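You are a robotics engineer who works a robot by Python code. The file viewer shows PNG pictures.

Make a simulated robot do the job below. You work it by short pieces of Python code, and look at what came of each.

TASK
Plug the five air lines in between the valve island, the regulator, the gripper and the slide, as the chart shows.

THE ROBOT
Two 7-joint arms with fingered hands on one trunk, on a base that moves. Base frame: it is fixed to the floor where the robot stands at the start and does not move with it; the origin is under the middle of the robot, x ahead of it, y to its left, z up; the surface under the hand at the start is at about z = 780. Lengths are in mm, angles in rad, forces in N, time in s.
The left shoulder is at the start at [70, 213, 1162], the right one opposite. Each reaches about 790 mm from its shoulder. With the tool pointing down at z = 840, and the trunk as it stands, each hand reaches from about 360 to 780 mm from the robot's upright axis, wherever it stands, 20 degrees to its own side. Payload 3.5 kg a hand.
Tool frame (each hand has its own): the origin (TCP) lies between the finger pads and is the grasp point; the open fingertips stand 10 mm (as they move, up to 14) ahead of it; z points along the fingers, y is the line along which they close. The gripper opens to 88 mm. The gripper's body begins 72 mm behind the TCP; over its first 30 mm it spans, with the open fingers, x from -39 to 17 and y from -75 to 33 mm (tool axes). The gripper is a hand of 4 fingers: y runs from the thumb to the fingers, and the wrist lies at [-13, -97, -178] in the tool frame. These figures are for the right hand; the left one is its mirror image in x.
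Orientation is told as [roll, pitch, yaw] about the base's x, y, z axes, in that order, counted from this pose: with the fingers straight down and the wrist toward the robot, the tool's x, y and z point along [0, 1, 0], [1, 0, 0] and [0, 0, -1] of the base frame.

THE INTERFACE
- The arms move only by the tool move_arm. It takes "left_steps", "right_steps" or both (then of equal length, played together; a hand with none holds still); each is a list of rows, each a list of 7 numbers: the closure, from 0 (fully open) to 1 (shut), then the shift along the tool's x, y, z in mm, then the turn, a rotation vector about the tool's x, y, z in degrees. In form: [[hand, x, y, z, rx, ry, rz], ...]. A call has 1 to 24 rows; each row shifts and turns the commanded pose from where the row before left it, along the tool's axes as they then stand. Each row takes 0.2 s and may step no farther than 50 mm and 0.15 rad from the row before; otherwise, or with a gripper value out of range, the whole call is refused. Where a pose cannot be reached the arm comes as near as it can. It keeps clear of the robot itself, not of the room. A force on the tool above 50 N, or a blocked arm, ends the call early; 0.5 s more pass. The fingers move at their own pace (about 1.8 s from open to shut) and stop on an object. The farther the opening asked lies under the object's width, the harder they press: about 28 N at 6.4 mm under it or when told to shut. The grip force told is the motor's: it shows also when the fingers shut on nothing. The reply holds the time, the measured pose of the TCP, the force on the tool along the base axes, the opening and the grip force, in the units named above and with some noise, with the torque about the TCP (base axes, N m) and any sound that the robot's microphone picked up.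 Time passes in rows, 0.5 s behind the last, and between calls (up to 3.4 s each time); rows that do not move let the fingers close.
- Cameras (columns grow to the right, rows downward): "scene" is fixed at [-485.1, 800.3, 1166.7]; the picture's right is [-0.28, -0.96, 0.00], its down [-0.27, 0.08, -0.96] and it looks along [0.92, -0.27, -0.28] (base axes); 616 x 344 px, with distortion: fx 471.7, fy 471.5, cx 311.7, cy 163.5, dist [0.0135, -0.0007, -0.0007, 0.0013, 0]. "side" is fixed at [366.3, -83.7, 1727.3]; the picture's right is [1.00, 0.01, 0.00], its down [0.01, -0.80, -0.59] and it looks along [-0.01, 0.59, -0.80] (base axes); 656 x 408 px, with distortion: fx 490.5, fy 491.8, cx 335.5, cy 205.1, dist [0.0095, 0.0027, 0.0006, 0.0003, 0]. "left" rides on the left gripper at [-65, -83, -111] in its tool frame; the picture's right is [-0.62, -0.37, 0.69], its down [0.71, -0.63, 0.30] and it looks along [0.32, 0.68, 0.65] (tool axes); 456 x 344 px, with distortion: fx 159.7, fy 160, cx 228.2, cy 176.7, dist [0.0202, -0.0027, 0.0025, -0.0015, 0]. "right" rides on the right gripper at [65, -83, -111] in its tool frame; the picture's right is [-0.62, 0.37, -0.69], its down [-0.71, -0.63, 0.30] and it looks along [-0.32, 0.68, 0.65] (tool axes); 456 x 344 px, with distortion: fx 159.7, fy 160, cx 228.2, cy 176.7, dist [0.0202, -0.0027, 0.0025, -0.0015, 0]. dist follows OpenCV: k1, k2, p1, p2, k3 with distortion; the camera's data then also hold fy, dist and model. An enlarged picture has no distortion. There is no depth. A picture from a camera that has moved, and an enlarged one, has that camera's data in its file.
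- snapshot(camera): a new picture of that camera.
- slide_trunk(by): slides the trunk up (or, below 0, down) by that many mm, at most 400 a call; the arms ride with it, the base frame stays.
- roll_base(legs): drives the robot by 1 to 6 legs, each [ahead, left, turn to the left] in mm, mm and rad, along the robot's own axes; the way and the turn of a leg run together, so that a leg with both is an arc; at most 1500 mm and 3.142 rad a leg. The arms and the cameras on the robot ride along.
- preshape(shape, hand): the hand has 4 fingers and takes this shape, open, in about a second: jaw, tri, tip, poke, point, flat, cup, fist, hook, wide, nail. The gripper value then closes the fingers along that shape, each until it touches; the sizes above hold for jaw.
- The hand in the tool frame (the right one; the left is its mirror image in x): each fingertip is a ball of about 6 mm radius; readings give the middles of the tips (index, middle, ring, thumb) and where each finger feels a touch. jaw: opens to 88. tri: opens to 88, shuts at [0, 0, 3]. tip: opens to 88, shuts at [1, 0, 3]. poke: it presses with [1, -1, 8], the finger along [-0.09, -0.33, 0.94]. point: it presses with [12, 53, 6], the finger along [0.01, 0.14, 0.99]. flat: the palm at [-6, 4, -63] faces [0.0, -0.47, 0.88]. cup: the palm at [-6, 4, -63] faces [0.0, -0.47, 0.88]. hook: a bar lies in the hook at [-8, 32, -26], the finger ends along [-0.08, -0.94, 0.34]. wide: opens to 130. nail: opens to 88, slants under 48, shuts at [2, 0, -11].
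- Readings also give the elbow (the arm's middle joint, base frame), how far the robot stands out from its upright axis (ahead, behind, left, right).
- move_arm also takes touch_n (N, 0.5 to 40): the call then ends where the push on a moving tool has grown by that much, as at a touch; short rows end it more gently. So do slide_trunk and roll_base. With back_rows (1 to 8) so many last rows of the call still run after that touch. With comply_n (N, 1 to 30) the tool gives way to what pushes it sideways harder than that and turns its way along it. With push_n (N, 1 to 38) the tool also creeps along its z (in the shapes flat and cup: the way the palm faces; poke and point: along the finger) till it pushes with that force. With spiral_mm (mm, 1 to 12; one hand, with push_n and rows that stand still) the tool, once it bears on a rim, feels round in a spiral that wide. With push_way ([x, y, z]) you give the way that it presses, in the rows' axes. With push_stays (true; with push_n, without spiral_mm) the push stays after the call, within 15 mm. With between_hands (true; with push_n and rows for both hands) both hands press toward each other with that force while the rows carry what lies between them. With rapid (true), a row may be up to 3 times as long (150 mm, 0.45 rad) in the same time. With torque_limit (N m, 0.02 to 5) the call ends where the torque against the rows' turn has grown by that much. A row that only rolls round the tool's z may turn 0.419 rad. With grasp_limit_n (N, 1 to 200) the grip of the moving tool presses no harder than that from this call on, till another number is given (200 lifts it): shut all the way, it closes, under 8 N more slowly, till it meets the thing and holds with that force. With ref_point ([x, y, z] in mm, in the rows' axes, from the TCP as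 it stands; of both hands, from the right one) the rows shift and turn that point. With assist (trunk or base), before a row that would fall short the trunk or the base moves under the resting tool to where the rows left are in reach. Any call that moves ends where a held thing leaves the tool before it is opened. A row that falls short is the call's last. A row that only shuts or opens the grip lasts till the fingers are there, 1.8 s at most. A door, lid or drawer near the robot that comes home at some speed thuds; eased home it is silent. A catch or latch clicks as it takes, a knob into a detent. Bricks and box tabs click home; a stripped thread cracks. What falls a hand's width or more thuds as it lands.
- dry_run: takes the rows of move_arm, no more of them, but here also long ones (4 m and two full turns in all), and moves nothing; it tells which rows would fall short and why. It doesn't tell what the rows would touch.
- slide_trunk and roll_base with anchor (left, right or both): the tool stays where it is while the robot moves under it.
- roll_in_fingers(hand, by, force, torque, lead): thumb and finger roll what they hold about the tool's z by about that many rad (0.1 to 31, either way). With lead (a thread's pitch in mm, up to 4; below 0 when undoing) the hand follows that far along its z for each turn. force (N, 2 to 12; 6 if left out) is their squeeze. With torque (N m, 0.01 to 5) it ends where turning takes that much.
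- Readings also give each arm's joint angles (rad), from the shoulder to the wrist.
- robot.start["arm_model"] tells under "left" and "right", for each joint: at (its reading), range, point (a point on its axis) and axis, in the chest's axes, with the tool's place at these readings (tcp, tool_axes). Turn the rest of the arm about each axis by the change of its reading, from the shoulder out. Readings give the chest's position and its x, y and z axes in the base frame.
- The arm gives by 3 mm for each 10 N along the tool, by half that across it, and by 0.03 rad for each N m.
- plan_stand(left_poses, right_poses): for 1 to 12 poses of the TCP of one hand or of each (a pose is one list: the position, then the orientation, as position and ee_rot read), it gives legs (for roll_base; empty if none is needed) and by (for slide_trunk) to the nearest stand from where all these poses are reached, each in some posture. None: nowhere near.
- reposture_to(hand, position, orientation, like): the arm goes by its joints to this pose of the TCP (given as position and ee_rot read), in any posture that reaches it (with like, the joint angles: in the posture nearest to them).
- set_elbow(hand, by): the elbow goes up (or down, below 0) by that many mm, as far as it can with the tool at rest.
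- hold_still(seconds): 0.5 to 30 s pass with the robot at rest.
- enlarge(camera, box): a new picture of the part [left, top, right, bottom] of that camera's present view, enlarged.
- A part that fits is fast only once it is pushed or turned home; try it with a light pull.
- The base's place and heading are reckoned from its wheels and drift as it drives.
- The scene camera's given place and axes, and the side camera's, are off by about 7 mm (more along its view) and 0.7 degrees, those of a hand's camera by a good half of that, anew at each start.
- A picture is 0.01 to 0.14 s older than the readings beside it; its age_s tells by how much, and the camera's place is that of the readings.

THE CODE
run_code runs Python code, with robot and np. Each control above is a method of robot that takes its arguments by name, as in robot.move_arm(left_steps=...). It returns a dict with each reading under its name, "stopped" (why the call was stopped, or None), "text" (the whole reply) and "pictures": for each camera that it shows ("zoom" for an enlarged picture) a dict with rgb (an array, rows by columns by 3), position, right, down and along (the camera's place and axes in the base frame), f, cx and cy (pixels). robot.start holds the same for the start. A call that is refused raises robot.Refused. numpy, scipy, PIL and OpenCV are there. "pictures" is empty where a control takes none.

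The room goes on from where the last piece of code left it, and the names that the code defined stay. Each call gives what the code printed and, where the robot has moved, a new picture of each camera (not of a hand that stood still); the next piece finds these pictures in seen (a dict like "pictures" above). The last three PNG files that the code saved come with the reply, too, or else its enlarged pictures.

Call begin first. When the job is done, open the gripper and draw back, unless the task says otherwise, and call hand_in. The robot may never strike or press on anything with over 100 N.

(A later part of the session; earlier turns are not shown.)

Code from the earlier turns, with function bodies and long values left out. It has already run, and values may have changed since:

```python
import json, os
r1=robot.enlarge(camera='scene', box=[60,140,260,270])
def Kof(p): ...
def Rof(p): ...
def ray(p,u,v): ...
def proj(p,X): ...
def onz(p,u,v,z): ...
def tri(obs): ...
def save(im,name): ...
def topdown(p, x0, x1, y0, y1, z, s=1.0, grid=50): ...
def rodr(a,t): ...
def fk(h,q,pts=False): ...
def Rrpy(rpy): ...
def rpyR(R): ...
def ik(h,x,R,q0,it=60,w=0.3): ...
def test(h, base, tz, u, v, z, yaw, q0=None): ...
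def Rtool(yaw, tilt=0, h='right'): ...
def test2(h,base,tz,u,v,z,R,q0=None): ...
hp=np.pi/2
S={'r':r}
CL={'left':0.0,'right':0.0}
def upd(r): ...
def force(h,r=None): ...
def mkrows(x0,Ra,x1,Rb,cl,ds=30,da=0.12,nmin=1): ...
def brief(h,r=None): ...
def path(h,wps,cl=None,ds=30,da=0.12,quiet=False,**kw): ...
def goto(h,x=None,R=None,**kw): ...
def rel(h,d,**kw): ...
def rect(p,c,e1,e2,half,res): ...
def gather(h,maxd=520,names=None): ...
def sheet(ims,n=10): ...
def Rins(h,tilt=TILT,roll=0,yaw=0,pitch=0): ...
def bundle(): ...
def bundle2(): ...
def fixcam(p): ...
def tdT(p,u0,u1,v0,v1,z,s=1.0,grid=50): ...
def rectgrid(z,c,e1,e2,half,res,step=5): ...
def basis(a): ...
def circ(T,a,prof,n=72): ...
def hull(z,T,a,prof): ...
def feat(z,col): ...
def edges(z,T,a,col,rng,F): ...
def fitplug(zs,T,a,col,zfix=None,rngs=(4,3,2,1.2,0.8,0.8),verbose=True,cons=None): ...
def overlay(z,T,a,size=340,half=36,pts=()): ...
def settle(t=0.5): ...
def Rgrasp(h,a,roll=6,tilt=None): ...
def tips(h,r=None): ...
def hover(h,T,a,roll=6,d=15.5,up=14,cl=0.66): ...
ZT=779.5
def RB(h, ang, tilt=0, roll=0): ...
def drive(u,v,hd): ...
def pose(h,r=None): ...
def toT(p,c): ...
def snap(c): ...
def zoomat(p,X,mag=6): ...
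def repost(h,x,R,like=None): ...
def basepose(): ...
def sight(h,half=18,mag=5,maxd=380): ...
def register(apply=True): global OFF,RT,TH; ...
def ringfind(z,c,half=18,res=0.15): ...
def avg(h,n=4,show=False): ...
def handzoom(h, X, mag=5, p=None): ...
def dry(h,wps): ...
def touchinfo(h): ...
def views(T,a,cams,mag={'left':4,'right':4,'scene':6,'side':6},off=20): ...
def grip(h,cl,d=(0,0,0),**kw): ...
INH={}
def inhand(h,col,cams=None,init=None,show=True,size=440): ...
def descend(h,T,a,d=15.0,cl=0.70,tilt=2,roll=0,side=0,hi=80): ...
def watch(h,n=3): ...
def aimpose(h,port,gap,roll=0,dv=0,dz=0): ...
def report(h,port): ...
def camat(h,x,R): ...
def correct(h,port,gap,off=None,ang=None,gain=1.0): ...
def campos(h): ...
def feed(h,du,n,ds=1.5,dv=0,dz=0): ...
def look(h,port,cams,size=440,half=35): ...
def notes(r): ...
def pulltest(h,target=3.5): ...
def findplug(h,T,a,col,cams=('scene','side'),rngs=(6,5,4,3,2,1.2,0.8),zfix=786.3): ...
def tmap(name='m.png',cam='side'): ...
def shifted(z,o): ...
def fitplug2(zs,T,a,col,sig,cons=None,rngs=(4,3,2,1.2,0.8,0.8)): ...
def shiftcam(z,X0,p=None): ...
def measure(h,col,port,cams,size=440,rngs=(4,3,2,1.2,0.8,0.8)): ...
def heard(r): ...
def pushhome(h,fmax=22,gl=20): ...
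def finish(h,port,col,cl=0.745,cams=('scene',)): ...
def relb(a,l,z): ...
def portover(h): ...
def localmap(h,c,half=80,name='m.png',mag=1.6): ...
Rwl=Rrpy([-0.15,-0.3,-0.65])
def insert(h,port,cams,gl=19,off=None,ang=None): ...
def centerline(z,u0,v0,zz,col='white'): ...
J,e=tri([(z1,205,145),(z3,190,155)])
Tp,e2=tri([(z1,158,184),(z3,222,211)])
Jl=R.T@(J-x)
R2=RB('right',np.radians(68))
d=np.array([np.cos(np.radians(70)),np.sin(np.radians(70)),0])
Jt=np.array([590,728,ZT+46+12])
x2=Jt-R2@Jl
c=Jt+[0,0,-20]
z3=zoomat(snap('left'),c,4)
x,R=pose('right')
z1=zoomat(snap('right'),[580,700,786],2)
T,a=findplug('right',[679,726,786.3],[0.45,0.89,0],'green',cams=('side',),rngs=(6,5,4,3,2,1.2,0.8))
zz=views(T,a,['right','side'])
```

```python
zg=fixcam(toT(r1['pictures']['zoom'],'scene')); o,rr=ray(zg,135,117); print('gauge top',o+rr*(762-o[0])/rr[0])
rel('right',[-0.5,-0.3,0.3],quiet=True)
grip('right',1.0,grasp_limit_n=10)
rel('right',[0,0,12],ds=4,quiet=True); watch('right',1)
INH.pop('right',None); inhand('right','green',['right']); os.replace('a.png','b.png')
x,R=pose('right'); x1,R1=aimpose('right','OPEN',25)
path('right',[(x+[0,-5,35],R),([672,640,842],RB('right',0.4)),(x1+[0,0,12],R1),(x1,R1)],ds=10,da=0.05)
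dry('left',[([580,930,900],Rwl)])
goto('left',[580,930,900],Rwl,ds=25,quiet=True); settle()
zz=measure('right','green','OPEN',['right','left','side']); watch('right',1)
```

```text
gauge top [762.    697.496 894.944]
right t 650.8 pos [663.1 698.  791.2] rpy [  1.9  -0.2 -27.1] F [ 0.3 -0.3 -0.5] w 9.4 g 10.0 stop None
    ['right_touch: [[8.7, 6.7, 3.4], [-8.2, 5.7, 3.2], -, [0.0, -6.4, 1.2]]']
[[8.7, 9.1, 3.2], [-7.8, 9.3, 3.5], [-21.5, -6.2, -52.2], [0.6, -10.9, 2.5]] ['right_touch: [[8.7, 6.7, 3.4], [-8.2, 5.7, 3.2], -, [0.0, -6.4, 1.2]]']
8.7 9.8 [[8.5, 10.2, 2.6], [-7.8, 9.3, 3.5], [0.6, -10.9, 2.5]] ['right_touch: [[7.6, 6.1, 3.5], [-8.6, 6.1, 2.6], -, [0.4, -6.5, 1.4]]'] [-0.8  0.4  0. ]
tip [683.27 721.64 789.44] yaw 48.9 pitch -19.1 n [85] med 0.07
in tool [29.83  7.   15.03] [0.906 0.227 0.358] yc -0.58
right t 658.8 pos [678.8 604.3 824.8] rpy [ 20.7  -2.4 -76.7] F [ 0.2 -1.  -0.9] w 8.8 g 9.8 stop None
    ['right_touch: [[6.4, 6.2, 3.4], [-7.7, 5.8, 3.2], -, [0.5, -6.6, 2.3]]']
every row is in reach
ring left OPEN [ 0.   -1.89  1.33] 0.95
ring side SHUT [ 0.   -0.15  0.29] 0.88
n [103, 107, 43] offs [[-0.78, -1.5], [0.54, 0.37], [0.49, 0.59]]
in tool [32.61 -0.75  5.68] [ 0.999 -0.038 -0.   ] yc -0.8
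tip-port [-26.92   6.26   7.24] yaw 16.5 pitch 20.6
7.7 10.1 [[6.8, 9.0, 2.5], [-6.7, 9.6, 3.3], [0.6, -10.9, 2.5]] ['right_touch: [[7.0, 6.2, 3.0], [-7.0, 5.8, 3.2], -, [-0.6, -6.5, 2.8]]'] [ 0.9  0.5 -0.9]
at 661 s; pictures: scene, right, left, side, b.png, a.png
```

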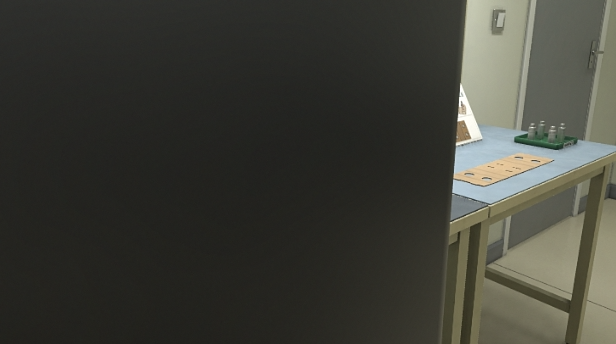

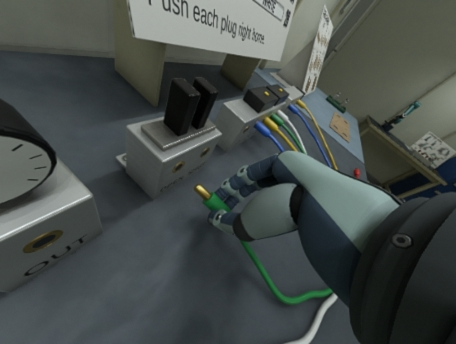

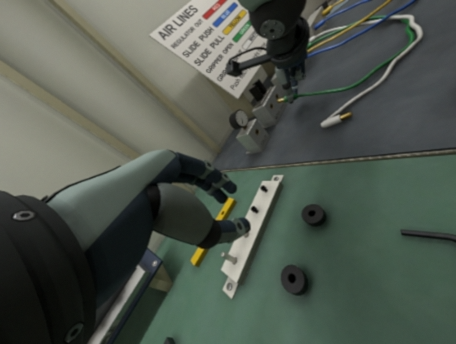

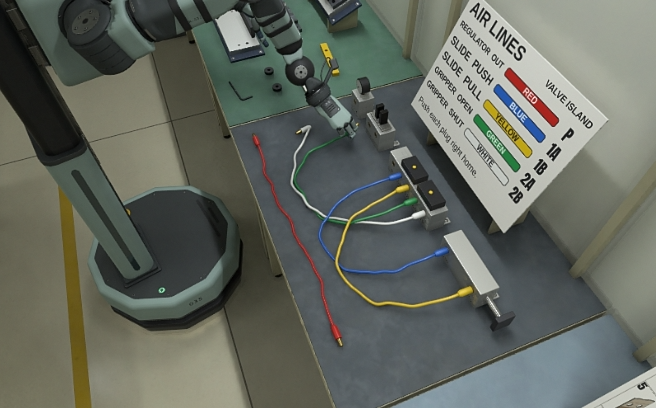

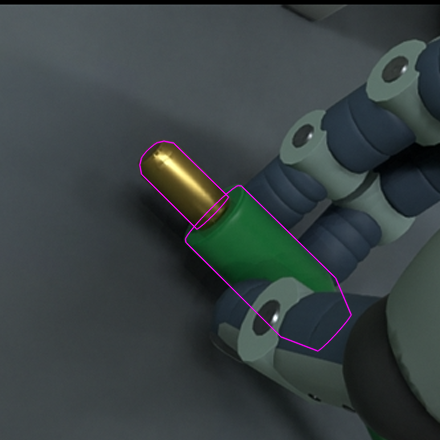

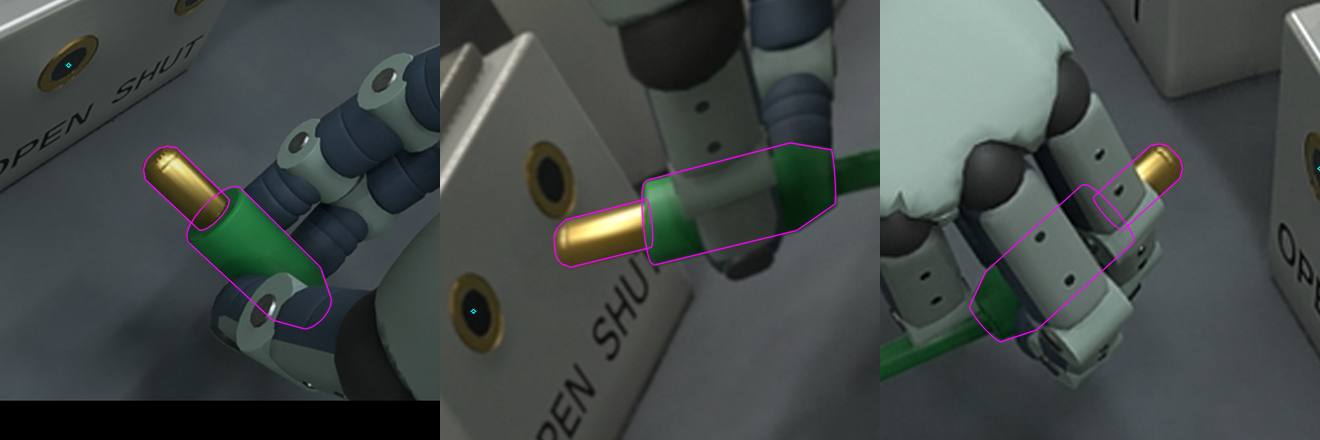

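```python
x1,R1=aimpose('right','OPEN',24); print(np.degrees(rpyR(R1)))
goto('right',x1,R1,ds=5,da=0.04); settle()
zz=measure('right','green','OPEN',['right','left','side']); watch('right',1)
```

```text
[ -0.002  -0.    -92.182]
right t 664.1 pos [680.  607.8 830.5] rpy [  0.5   0.1 -92.1] F [ 1.2 -0.5 -0.7] w 6.9 g 9.7 stop None
    ['right_touch: [[8.1, 6.4, 4.0], [-6.2, 5.7, 3.2], -, [0.8, -7.0, 3.7]]']
ring left OPEN [ 0.   -1.82  1.25] 0.95
ring side OPEN [ 0.   -0.23  0.14] 0.85
n [92, 71, 46] offs [[-1.45, -1.43], [0.94, -0.09], [-0.27, 0.68]]
in tool [34.91  1.74  6.77] [ 1.    -0.018  0.007] yc -0.6
tip-port [-22.88  -0.83   0.45] yaw -1.1 pitch 0.1
6.9 9.6 [[8.1, 9.9, 4.1], [-6.2, 8.8, 3.2], [0.9, -10.6, 3.0]] ['right_touch: [[8.2, 5.8, 4.3], [-5.9, 5.9, 3.6], -, [1.5, -7.6, 3.1]]'] [ 0.9  0.3 -0.7]
at 665 s; pictures: scene, right, side, a.png
```

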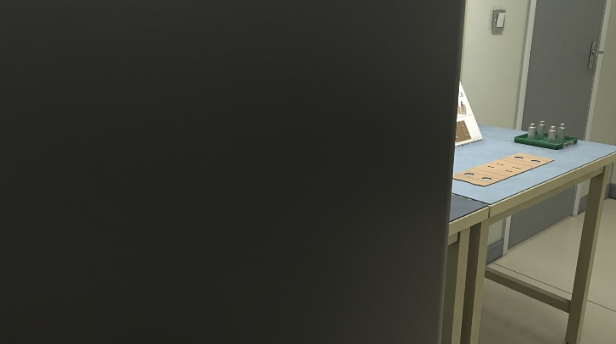

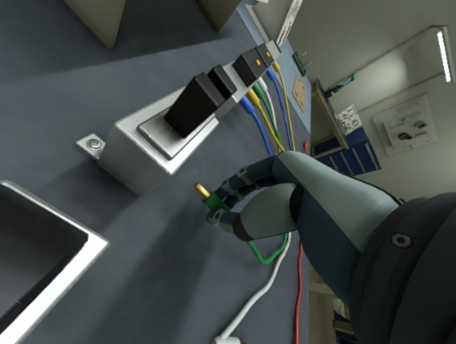

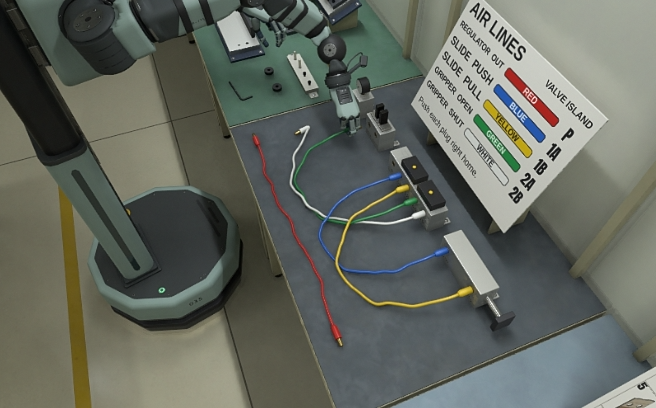

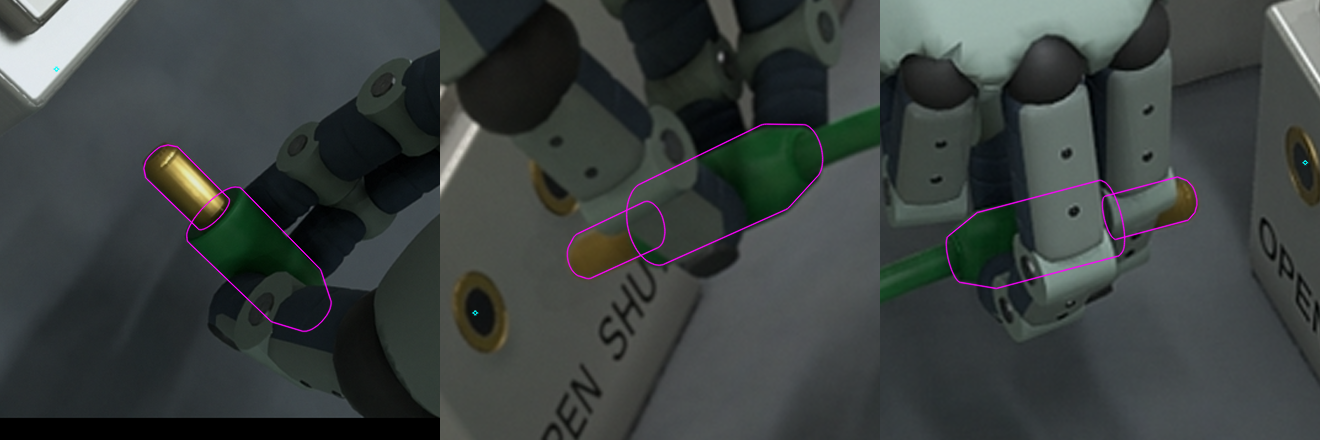

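```python
insert('right','OPEN',['right','left','side'],off=[-23.4,-0.5,0.5])
```

```text
right t 666.0 pos [699.2 607.3 829.6] rpy [  0.3   0.1 -91.2] F [0.  0.1 0.3] w 6.9 g 10.3 stop None
    ['right_touch: [[8.8, 5.5, 3.6], [-5.8, 5.8, 3.8], -, [1.3, -6.6, 2.7]]']
right t 669.0 pos [709.1 607.8 828.8] rpy [  0.3   0.1 -91.1] F [-1.3  0.4 -0.8] w 8.2 g 9.9 stop stopped in row 10 (right hand): the force on the tool changed by as much as was asked; the commanded pose now lies on the row's line, as far along as the tool got
    ['right_touch: [[7.1, 5.6, 2.7], [-8.0, 5.5, 2.6], -, [-0.6, -6.6, 3.1]]']
moved [11.71  0.55  0.  ] []
8.2 9.9 [[7.3, 9.0, 3.9], [-7.0, 10.2, 3.4], [0.6, -10.8, 2.2]] ['right_touch: [[7.4, 6.4, 2.9], [-7.0, 5.9, 3.4], -, [0.3, -6.7, 2.6]]'] [-1.2 -1.6 -0.3]
right t 671.7 pos [714.2 606.2 828.4] rpy [  0.3   0.1 -91.1] F [-3.2 -0.6 -0.4] w 6.7 g 19.3 stop None
    ['right_touch: [[6.8, 5.9, 3.3], [-5.3, 5.6, 2.6], -, [-0.5, -7.1, 2.1]]']
[[7.9, 9.4, 4.2], [-4.4, 10.4, 3.2], [-21.3, -4.2, -54.4], [-0.4, -9.6, 2.2]] ['right_touch: [[6.8, 5.9, 3.3], [-5.3, 5.6, 2.6], -, [-0.5, -7.1, 2.1]]']
0 [-4.2 -1.1  0. ] [ 4.6 -0.8  0.3] 5.9 []
1 [-7.1 -0.8  0.3] [ 6.2 -1.7  0.5] 6.4 []
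2 [-8.2 -2.1  0.7] [ 7.9 -0.2 -0.3] 6.4 []
3 [-10.7  -0.5  -0.1] [ 8.3 -1.2  0.7] 6.8 []
4 [-13.1  -0.3   0.5] [ 9.2 -1.2 -0.7] 6.1 []
5 [-13.6  -0.8   0.3] [ 9.6 -1.2 -1.1] 6.5 []
6 [-10.6  -0.4   0.9] [11.7 -1.2 -0.7] 6.5 ['heard: snap']
['heard: snap']
at 680 s; pictures: scene, right, side, b.png, a.png
```

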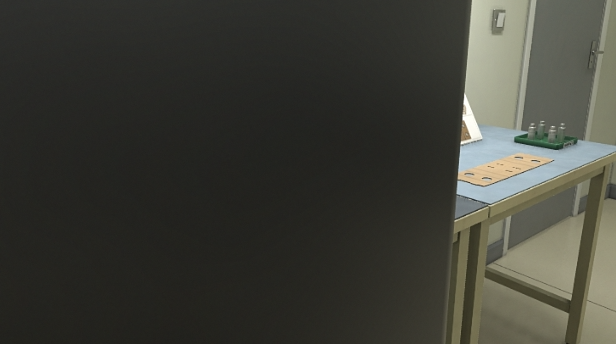

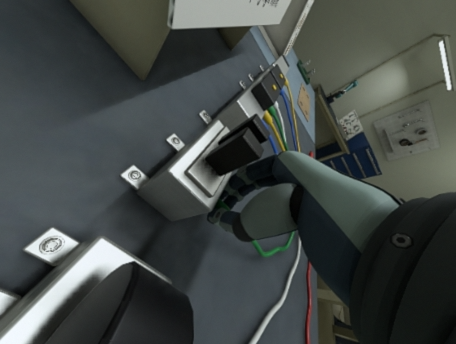

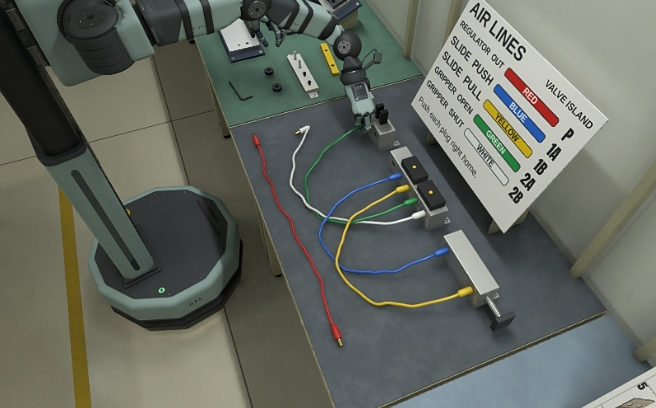

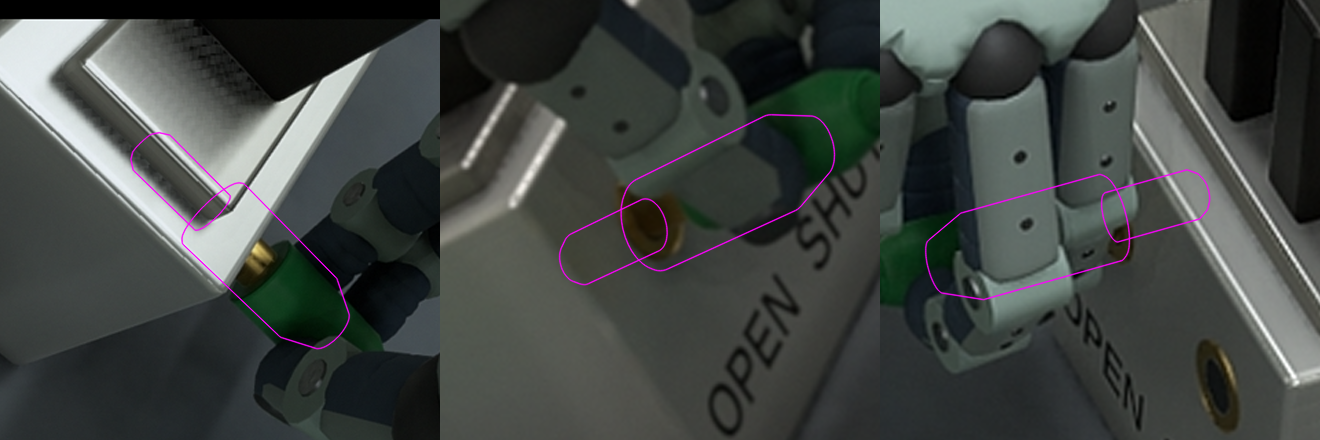

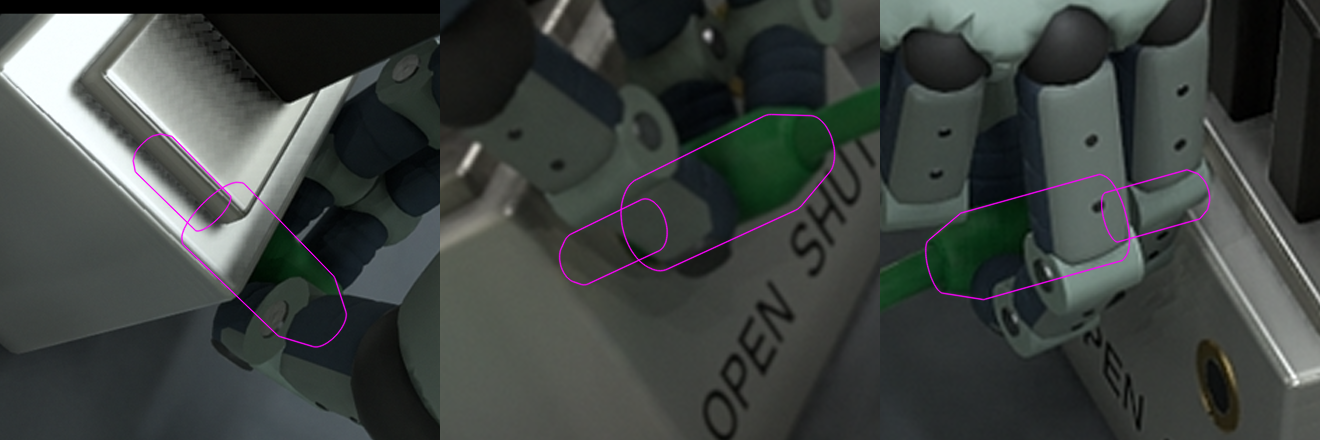

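```python
finish('right','OPEN','green',cams=('left','side'))
goto('left',[520,1080,970],Rwl,ds=25,quiet=True)
path('right',[([650,610,900],RB('right',0.5)),([590,610,880],RB('right',hp))],ds=25,da=0.1,cl=0.71); settle()
localmap('right',[590,680,785],half=90,mag=1.3)
T,a=findplug('right',[558,683,786.3],[-0.98,-0.2,0],'white',cams=('side',),rngs=(8,6,5,4,3,2,1.2,0.8))
```

```text
pull [-3.7 -1.7 -1.1] [718.4 606.7 829.2]
pull [-0.1  0.6 -1.7] [718.1 606.4 829. ]
pull [ 4.6  0.5 -2.8] [717.7 606.5 829.2]
right t 686.5 pos [719.6 607.3 829.3] rpy [  0.4   0.2 -91. ] F [-0.5  0.9 -0.1] w 24.4 g 0.1 stop None
[[7.3, 16.5, 2.5], [-7.7, 16.7, 3.3], [-21.9, -5.3, -47.7], [0.6, -17.8, 2.3]] []
[]
[]
right t 689.1 pos [700.4 606.4 893.7] rpy [  0.4   0.2 -91. ] F [-0.4 -0.   0.6] w 24.4 g 0.1 stop None
[]
right t 695.2 pos [590.7 611.6 881.7] rpy [-0.3 -0.2 -0.4] F [ 0.  -0.7 -0.6] w 26.5 g 0.2 stop None
tip [555.13 682.08 786.13] yaw -167.3 pitch 0.4 n [122] med 0.08
tip [555.56 679.83 786.25] yaw -166.6 pitch 0.2 n [95] med 0.11
at 696 s; pictures: scene, right, left, side, b.png, m.png, a.png
```

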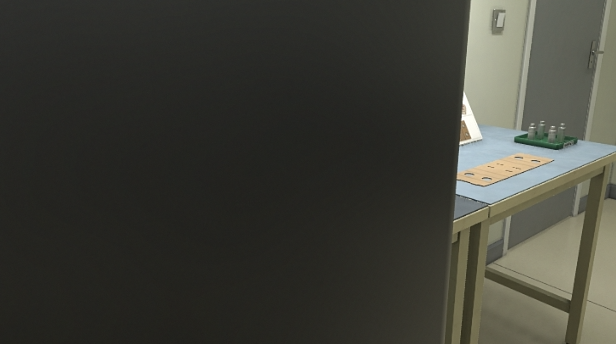

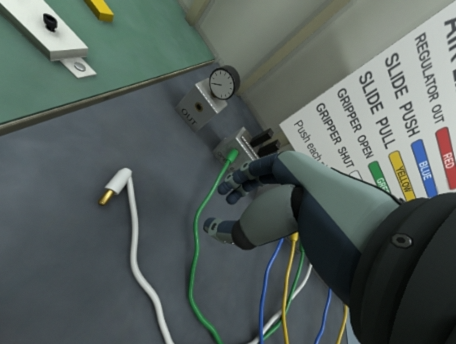

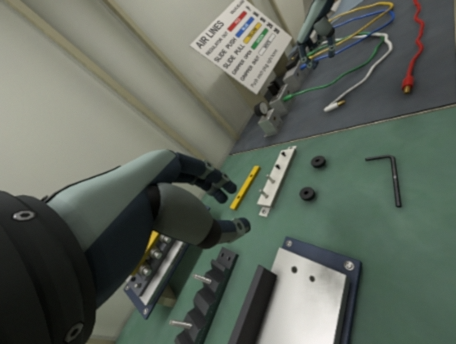

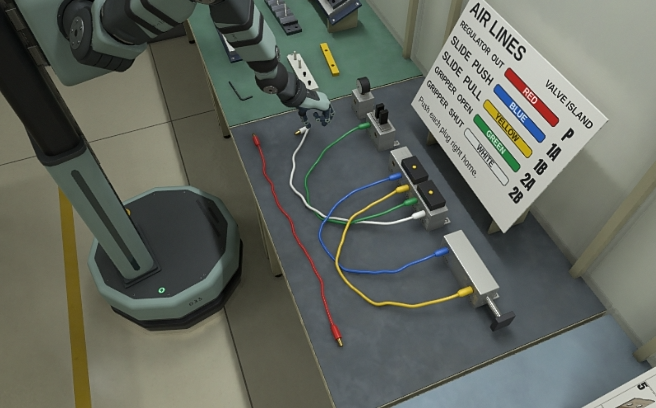

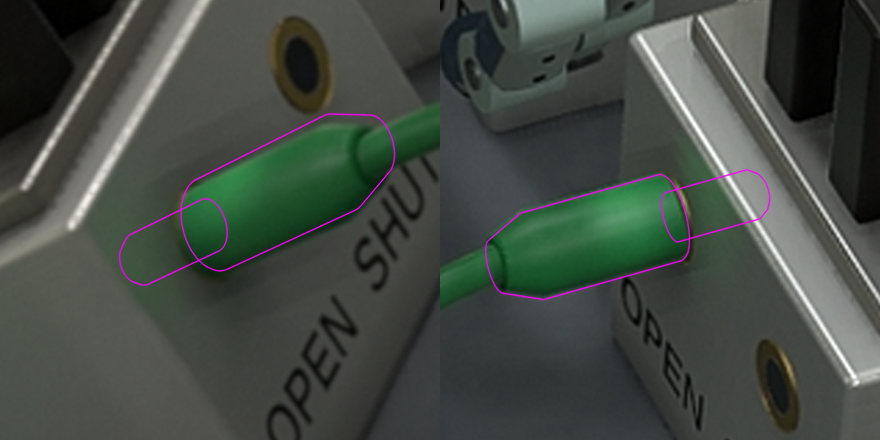

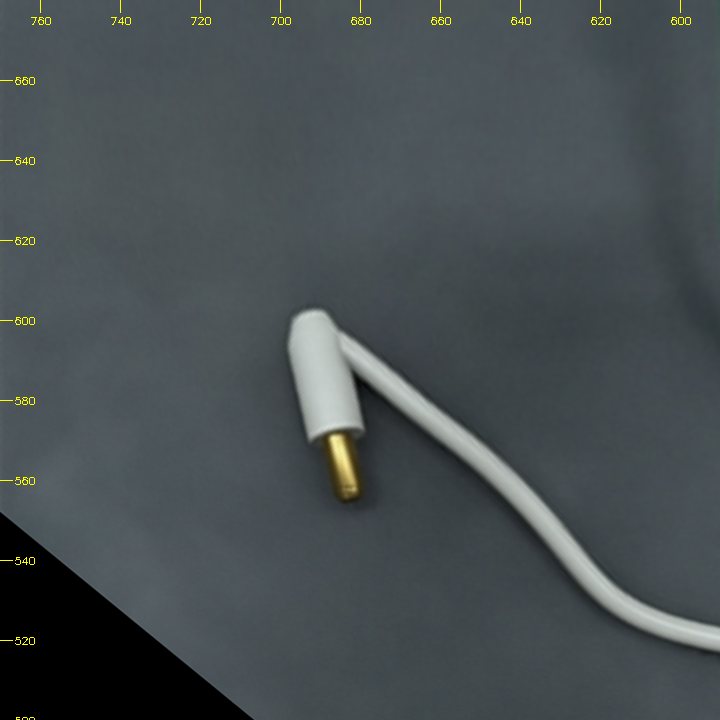

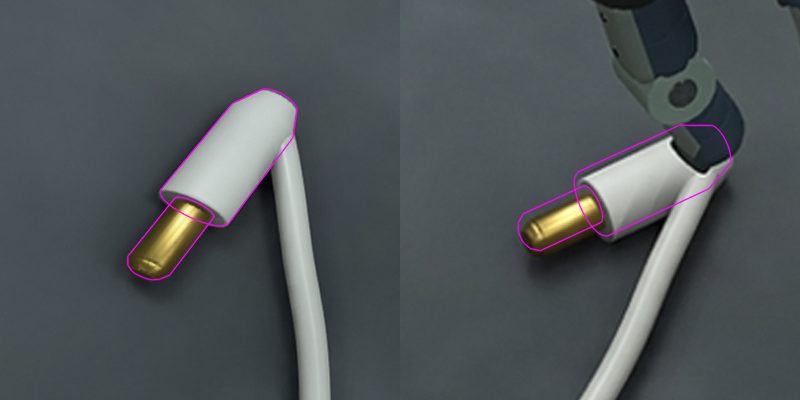

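```python
J=T-a*46; print(J)
r=upd(robot.preshape(shape='poke',hand='right')); CL['right']=0.0; print(r['right_fingertips'])
Rp=Rtool(0,0,'right'); tipl=np.array(r['right_fingertips'][0])
def arc(deg,rad=42,z=ZT+9): return np.array([J[0]+rad*np.cos(np.radians(deg)),J[1]+rad*np.sin(np.radians(deg)),z])
goto('right',arc(212,z=815)-Rp@tipl,Rp,ds=12); settle(); print(tips('right').round(1))
z1=zoomat(snap('right'),T,3); save(overlay(z1,T,a,440,50,[arc(212),tips('right')[0]]),'a.png')
```

```text
[599.995 692.222 785.808]
[[2.5, 3.3, 3.9], [-9.0, -3.1, -36.8], [-21.4, -6.5, -42.1], [10.1, 2.7, -31.7]]
right t 699.9 pos [561.2 669.3 818.9] rpy [-0.1  0.3 -0. ] F [ 0.4 -0.2 -0.8] w 0.0 g 0.0 stop None
[[561.6 671.9 817.1]
 [558.3 662.1 858.8]
 [555.3 648.6 864.4]
 [557.7 674.9 853. ]]
at 700 s; pictures: scene, right, side, a.png
```

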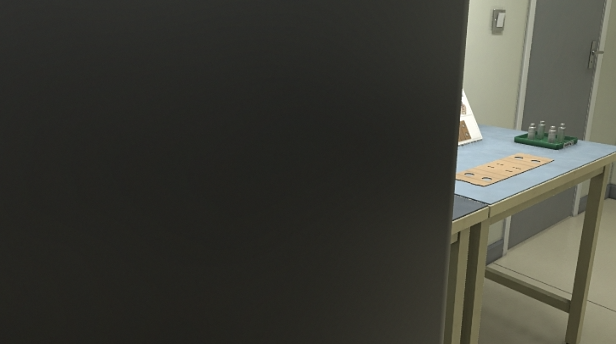

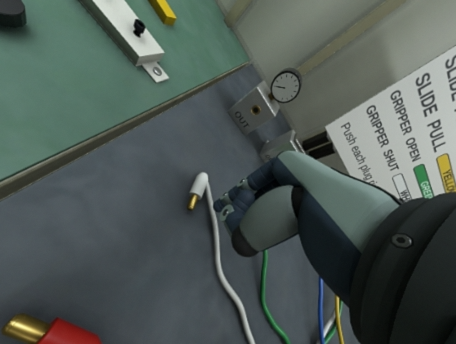

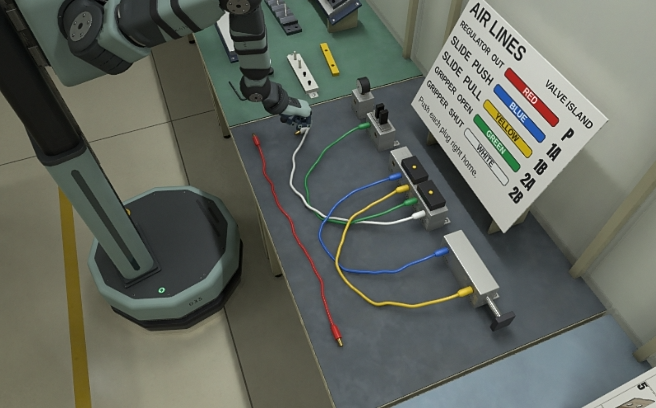

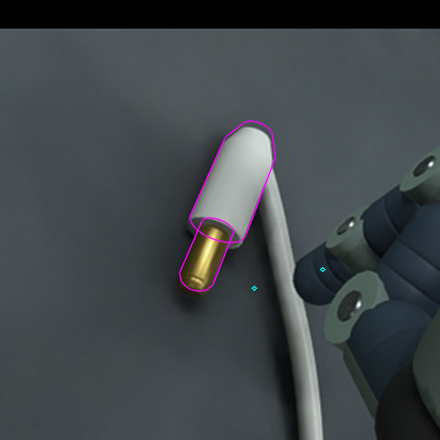

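```python
tipl=np.array(S['r']['right_fingertips'][0]); print(tipl)
r=goto('right',arc(212,41,ZT+5)-Rp@tipl,Rp,ds=2,touch_n=2); print(tips('right')[0],touchinfo('right'))
zt=tips('right')[0][2]+1.5
if zt<791:
    x,R=pose('right'); t0=tips('right')[0]; base=arc(212,41,t0[2])
    r=path('right',[(x+arc(an,41-(212-an)*0.02,zt)-base,R) for an in range(208,150,-4)],ds=3,touch_n=3); settle(1.0)
z1=zoomat(snap('right'),J,2.2); save(z1['rgb'],'a.png')
```

```text
[2.6 0.7 1.8]
right t 704.5 pos [565.1 668.3 789.5] rpy [0.3 0.  0.4] F [-0.4  0.1  0.7] w 0.0 g 0.0 stop stopped in row 17 (right hand): the force on the tool changed by as much as was asked; the commanded pose now lies on the row's line, as far along as the tool got
    ['right_touch: [[4.7, 2.0, 9.4], -, -, -]']
[564.858 670.9   786.289] ['right_touch: [[4.7, 2.0, 9.4], -, -, -]']
right t 708.2 pos [564.8 707.8 790. ] rpy [0.3 0.  0.4] F [-0.   0.1 -0.2] w 0.0 g 0.0 stop None
at 709 s; pictures: scene, right, side, a.png
```

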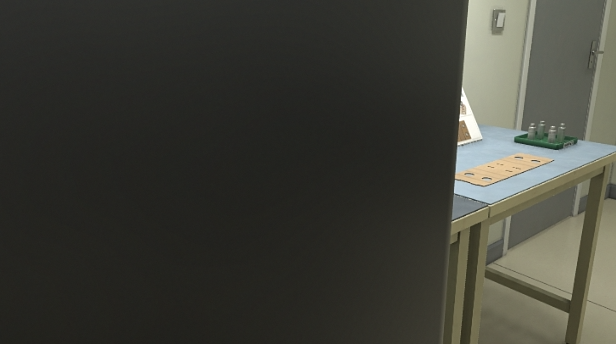

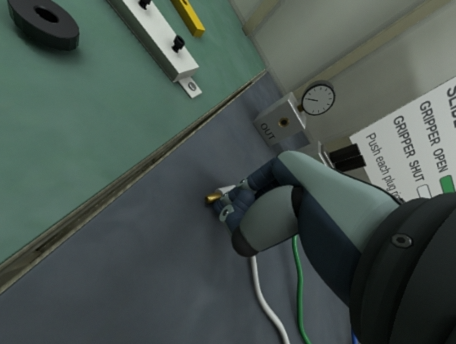

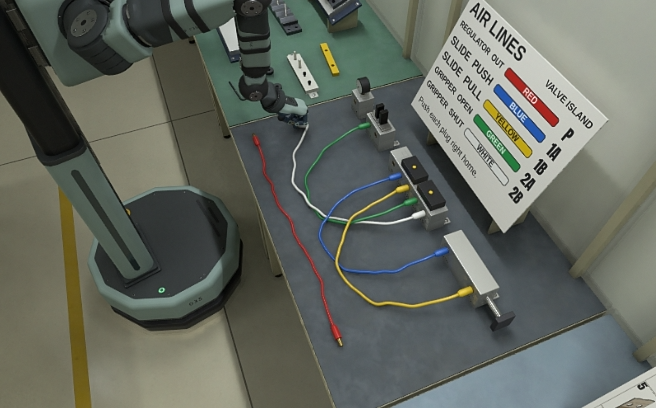

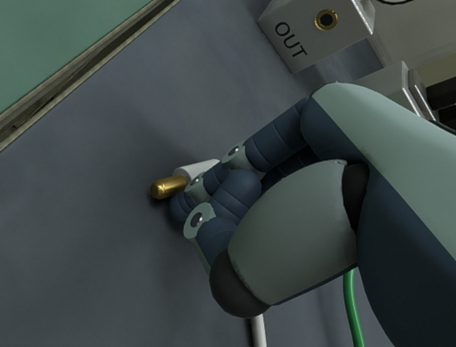

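```python
t1=onz(z1,153,190,786.3); t2=onz(z1,215,166,786.3); print(t1,t2)
rel('right',[0,-4,10],ds=3,quiet=True); rel('right',[15,-70,60],ds=12,quiet=True); settle()
localmap('right',[590,700,785],half=80,mag=1.4)
```

```text
[560.501 722.061 786.3  ] [596.897 701.193 786.3  ]
at 713 s; pictures: scene, right, side, m.png
```

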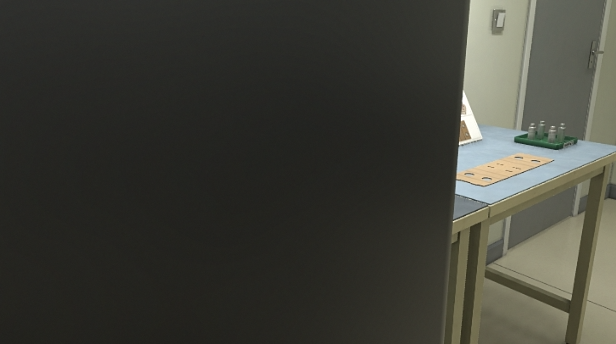

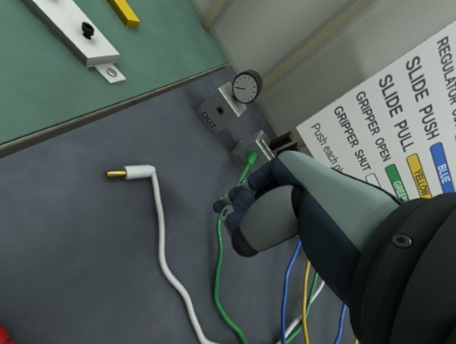

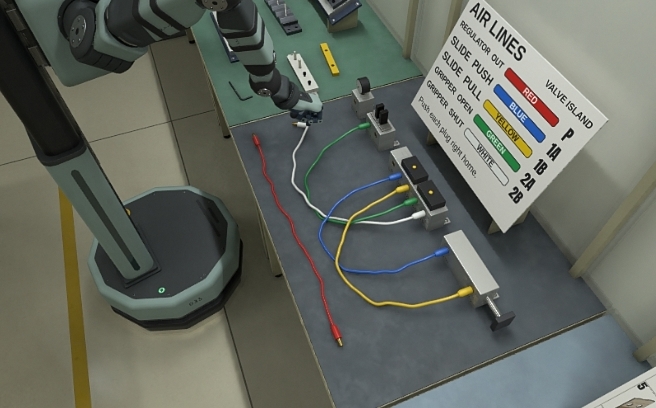

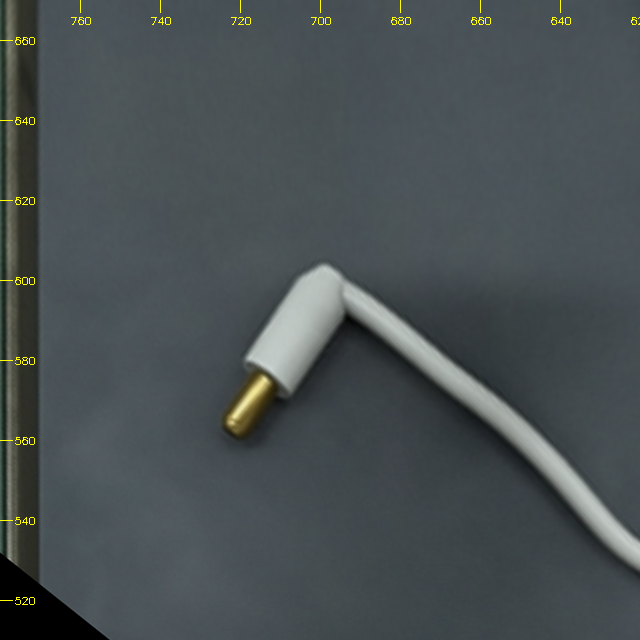

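```python
r=upd(robot.preshape(shape='tri',hand='right')); grip('right',0.73)
T,a=findplug('right',[561,722,786.3],[-0.84,0.54,0],'white',cams=('side',),rngs=(5,4,3,2,1.2,0.8))
an=np.arctan2(a[1],a[0]); c=T-a*31
dry('right',[([c[0],c[1],850],RB('right',an)),([c[0],c[1],791],RB('right',an)),([c[0],c[1],850],RB('right',an)),([630,640,870],RB('right',1.2)),([680,565,865],RB('right',0)),([724,565,827],RB('right',0))])
```

```text
right t 715.9 pos [578.3 633.  860.2] rpy [ 0.3 -0.1  0.3] F [ 0.2  0.  -0.1] w 21.8 g 0.1 stop None
[[7.1, 17.7, 3.1], [-6.6, 17.8, 3.5], [-20.8, -5.8, -45.5], [-1.0, -17.0, 3.5]] []
tip [561.55 721.81 786.07] yaw 146.3 pitch 0.4 n [129] med 0.07
tip [561.44 720.77 786.29] yaw 146.0 pitch -0.1 n [74] med 0.06
every row is in reach
at 716 s; pictures: scene, right, side, a.png
```

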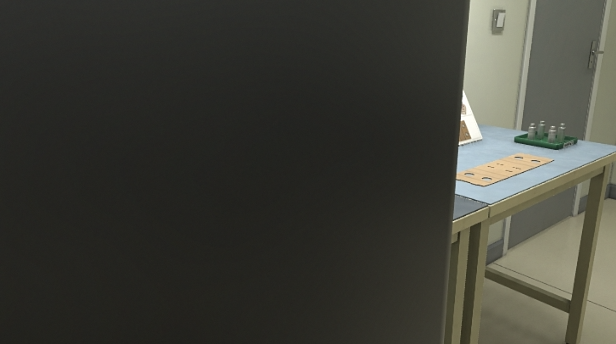

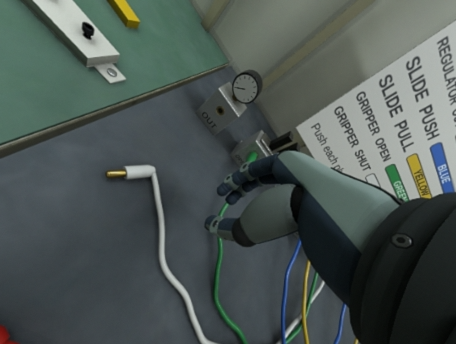

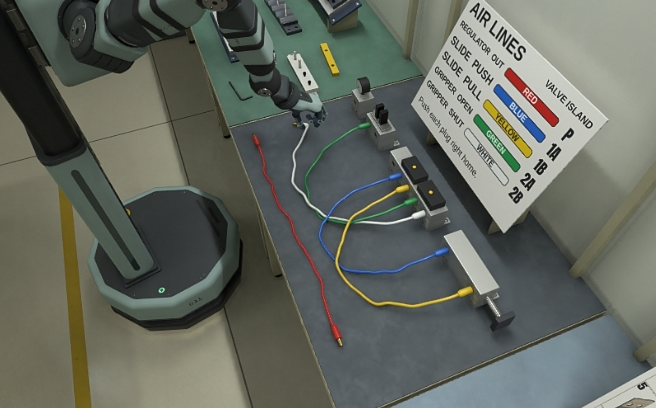

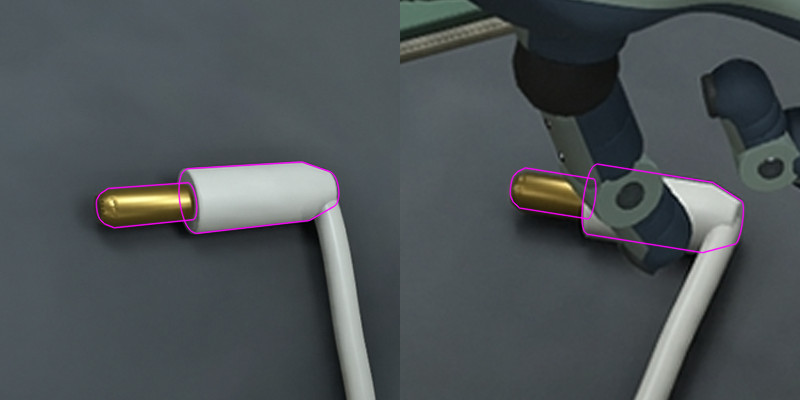

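```python
descend('right',T,a,d=14.5,cl=0.72,hi=65); print(touchinfo('right'))
zz=views(T,a,['right','side']); save(np.hstack([overlay(z,T,a,440,45,tips('right')) for z in zz]),'a.png')
```

```text
right t 725.3 pos [586.8 706.4 789.2] rpy [ 2.1  0.1 56.1] F [ 0.1 -0.2  0.1] w 23.1 g 0.1 stop stopped in row 14 (right hand): the force on the tool changed by as much as was asked; the commanded pose now lies on the row's line, as far along as the tool got
aim [587.  704.8 791. ]
[[591.  724.4 786.8]
 [602.1 717.6 785.4]
 [602.2 689.2 833.9]
 [575.9 690.2 786.1]]
[]
at 725 s; pictures: scene, right, side, a.png
```

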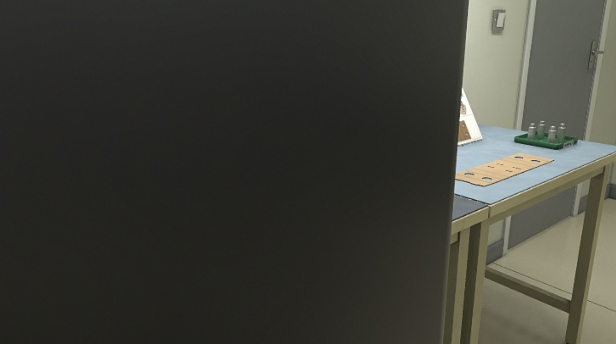

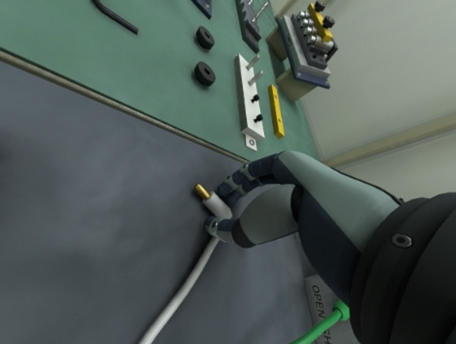

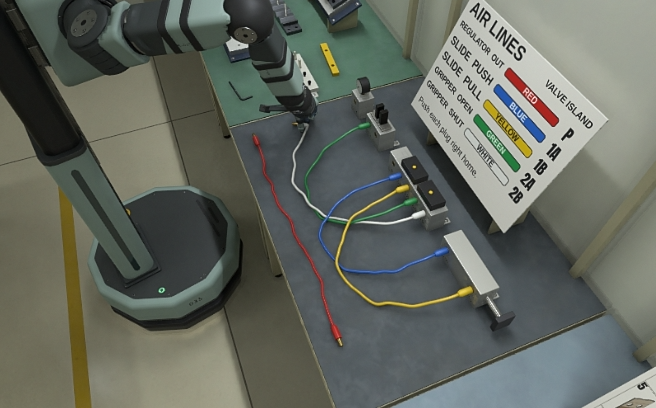

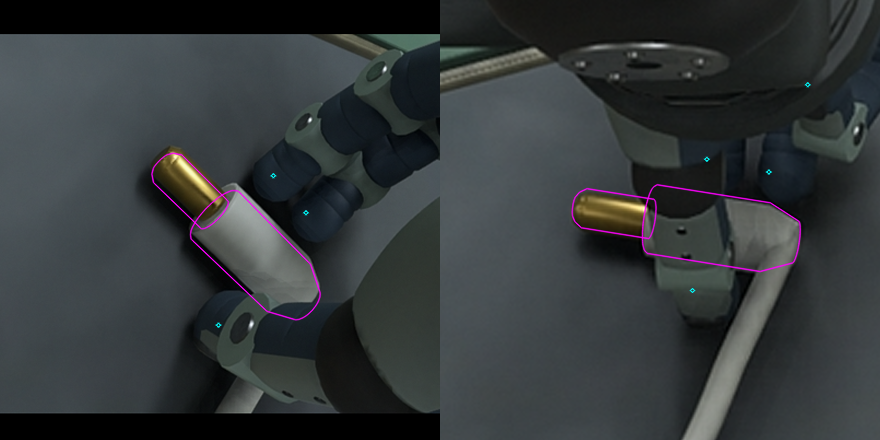

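```python
grip('right',1.0,grasp_limit_n=10)
rel('right',[0,0,12],ds=4,quiet=True); watch('right',1)
INH['right']=(np.array([31.5,0,5.5]),np.array([1,0,0.01]))
x,R=pose('right'); x1,R1=aimpose('right','SHUT',25)
path('right',[(x+[0,0,40],R),([620,670,865],RB('right',1.2)),([665,600,866],R1),(x1+[0,0,36],R1),(x1,R1)],ds=10,da=0.06)
goto('left',[585,900,900],Rwl,ds=25,quiet=True); settle()
zz=measure('right','white','SHUT',['right','left','side']); watch('right',1)
```

```text
right t 726.8 pos [586.4 705.5 790.3] rpy [ 2.   0.1 56.6] F [ 0.2 -0.2  0.1] w 9.5 g 10.2 stop None
    ['right_touch: [[7.4, 5.9, 3.9], [-7.7, 7.2, 2.9], -, [-0.1, -7.9, 1.2]]']
[[7.3, 8.8, 2.1], [-7.4, 9.8, 2.9], [-20.9, -5.9, -50.9], [0.6, -11.5, 1.9]] ['right_touch: [[7.4, 5.9, 3.9], [-7.7, 7.2, 2.9], -, [-0.1, -7.9, 1.2]]']
9.0 9.8 [[7.3, 8.8, 2.1], [-7.4, 9.8, 2.9], [0.6, -11.5, 1.9]] ['right_touch: [[7.5, 5.4, 2.6], [-8.0, 5.9, 3.0], -, [-0.1, -6.6, 2.4]]'] [-0.   0.4 -0.7]
right t 740.8 pos [682.2 567.4 828.8] rpy [  0.7  -0.1 -89.8] F [-0.4 -0.5  0.3] w 7.4 g 9.4 stop None
    ['right_touch: [[7.6, 5.4, 4.3], [-8.1, 6.6, 3.1], -, [-0.4, -7.3, 2.8]]']
ring left SHUT [0.   1.53 0.75] 0.95
ring side SHUT [ 0.   -0.13  0.28] 0.9
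n [72, 61, 2] offs [[-1.95, -0.84], [0.73, -0.27], [0.0, 0.0]]
in tool [33.65 -0.85  7.06] [ 0.997 -0.043  0.065] yc -0.8
tip-port [-22.31   0.43  -3.12] yaw 2.7 pitch -3.0
7.4 10.0 [[7.8, 9.2, 4.1], [-8.2, 9.8, 2.8], [0.7, -11.2, 3.4]] ['right_touch: [[7.8, 4.8, 3.4], [-7.7, 5.5, 3.6], -, [0.6, -6.5, 3.4]]'] [ 0.4 -0.5 -1. ]
at 744 s; pictures: scene, right, left, side, a.png
```

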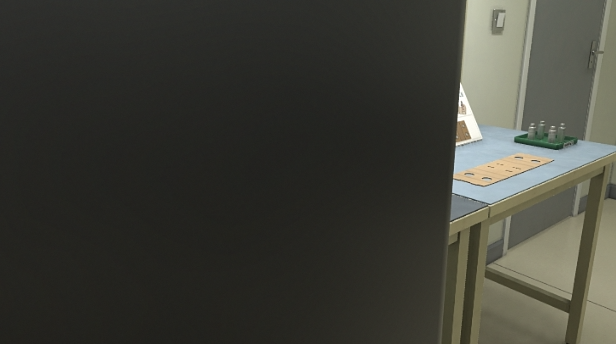

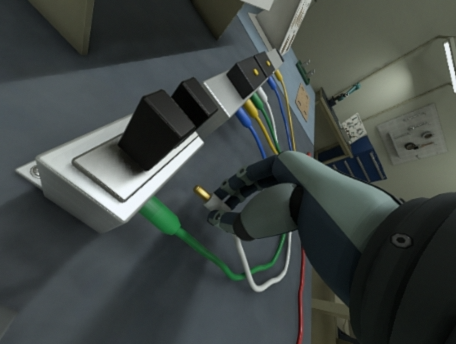

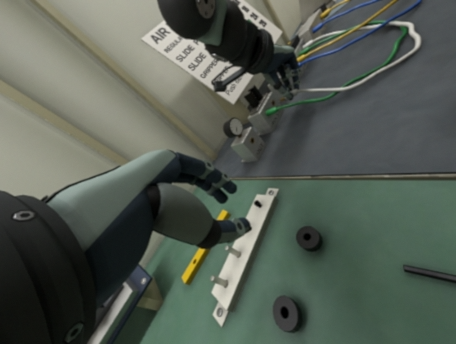

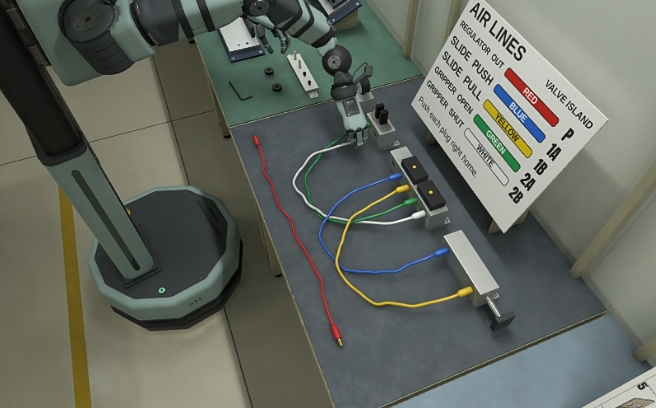

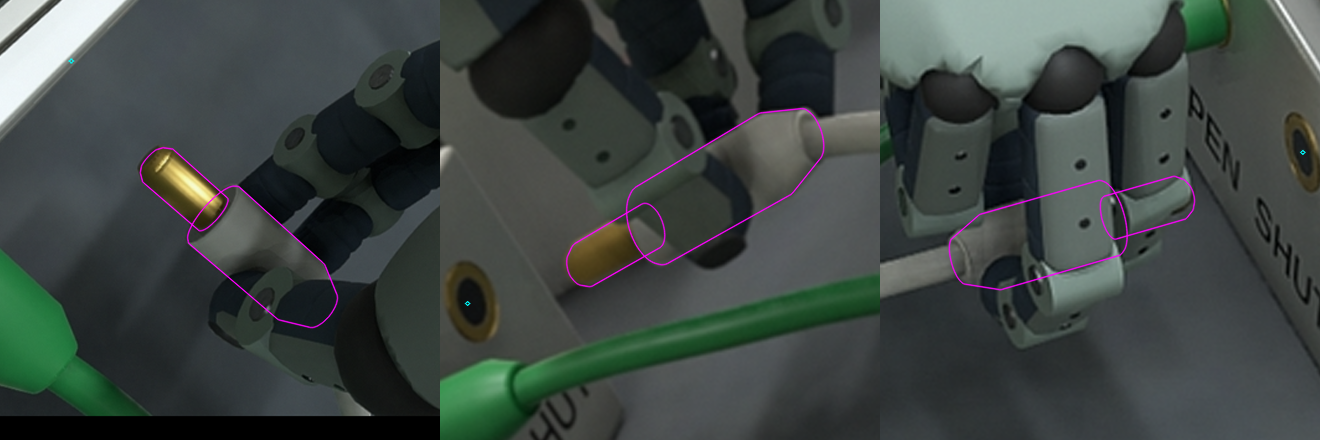

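```python
insert('right','SHUT',['right','left','side'],off=[-22.8,0.7,-2.8],ang=(2.4,-2.5))
```

```text
right t 745.6 pos [698.3 567.5 830.6] rpy [  3.1   0.  -92.4] F [-0.2  1.2  0.7] w 7.4 g 9.5 stop None
    ['right_touch: [[6.9, 5.6, 3.0], [-6.2, 5.7, 2.5], -, [0.4, -6.4, 3.0]]']
right t 748.4 pos [703.2 567.  828.7] rpy [  3.1   0.  -92.4] F [-1.1  0.1 -0.7] w 7.2 g 10.6 stop stopped in row 8 (right hand): the force on the tool changed by as much as was asked; the commanded pose now lies on the row's line, as far along as the tool got
    ['right_touch: [[8.7, 5.4, 3.6], [-7.0, 6.0, 2.8], -, [1.3, -7.8, 2.5]]']
moved [ 6.4  -0.32 -0.8 ] []
7.2 10.1 [[8.1, 8.4, 3.0], [-7.1, 10.1, 2.8], [-0.6, -11.4, 3.3]] ['right_touch: [[8.0, 4.9, 2.3], [-7.2, 5.7, 3.0], -, [1.2, -7.9, 3.5]]'] [-2.   1.   0.2]
at 749 s; pictures: scene, right, side, b.png
```

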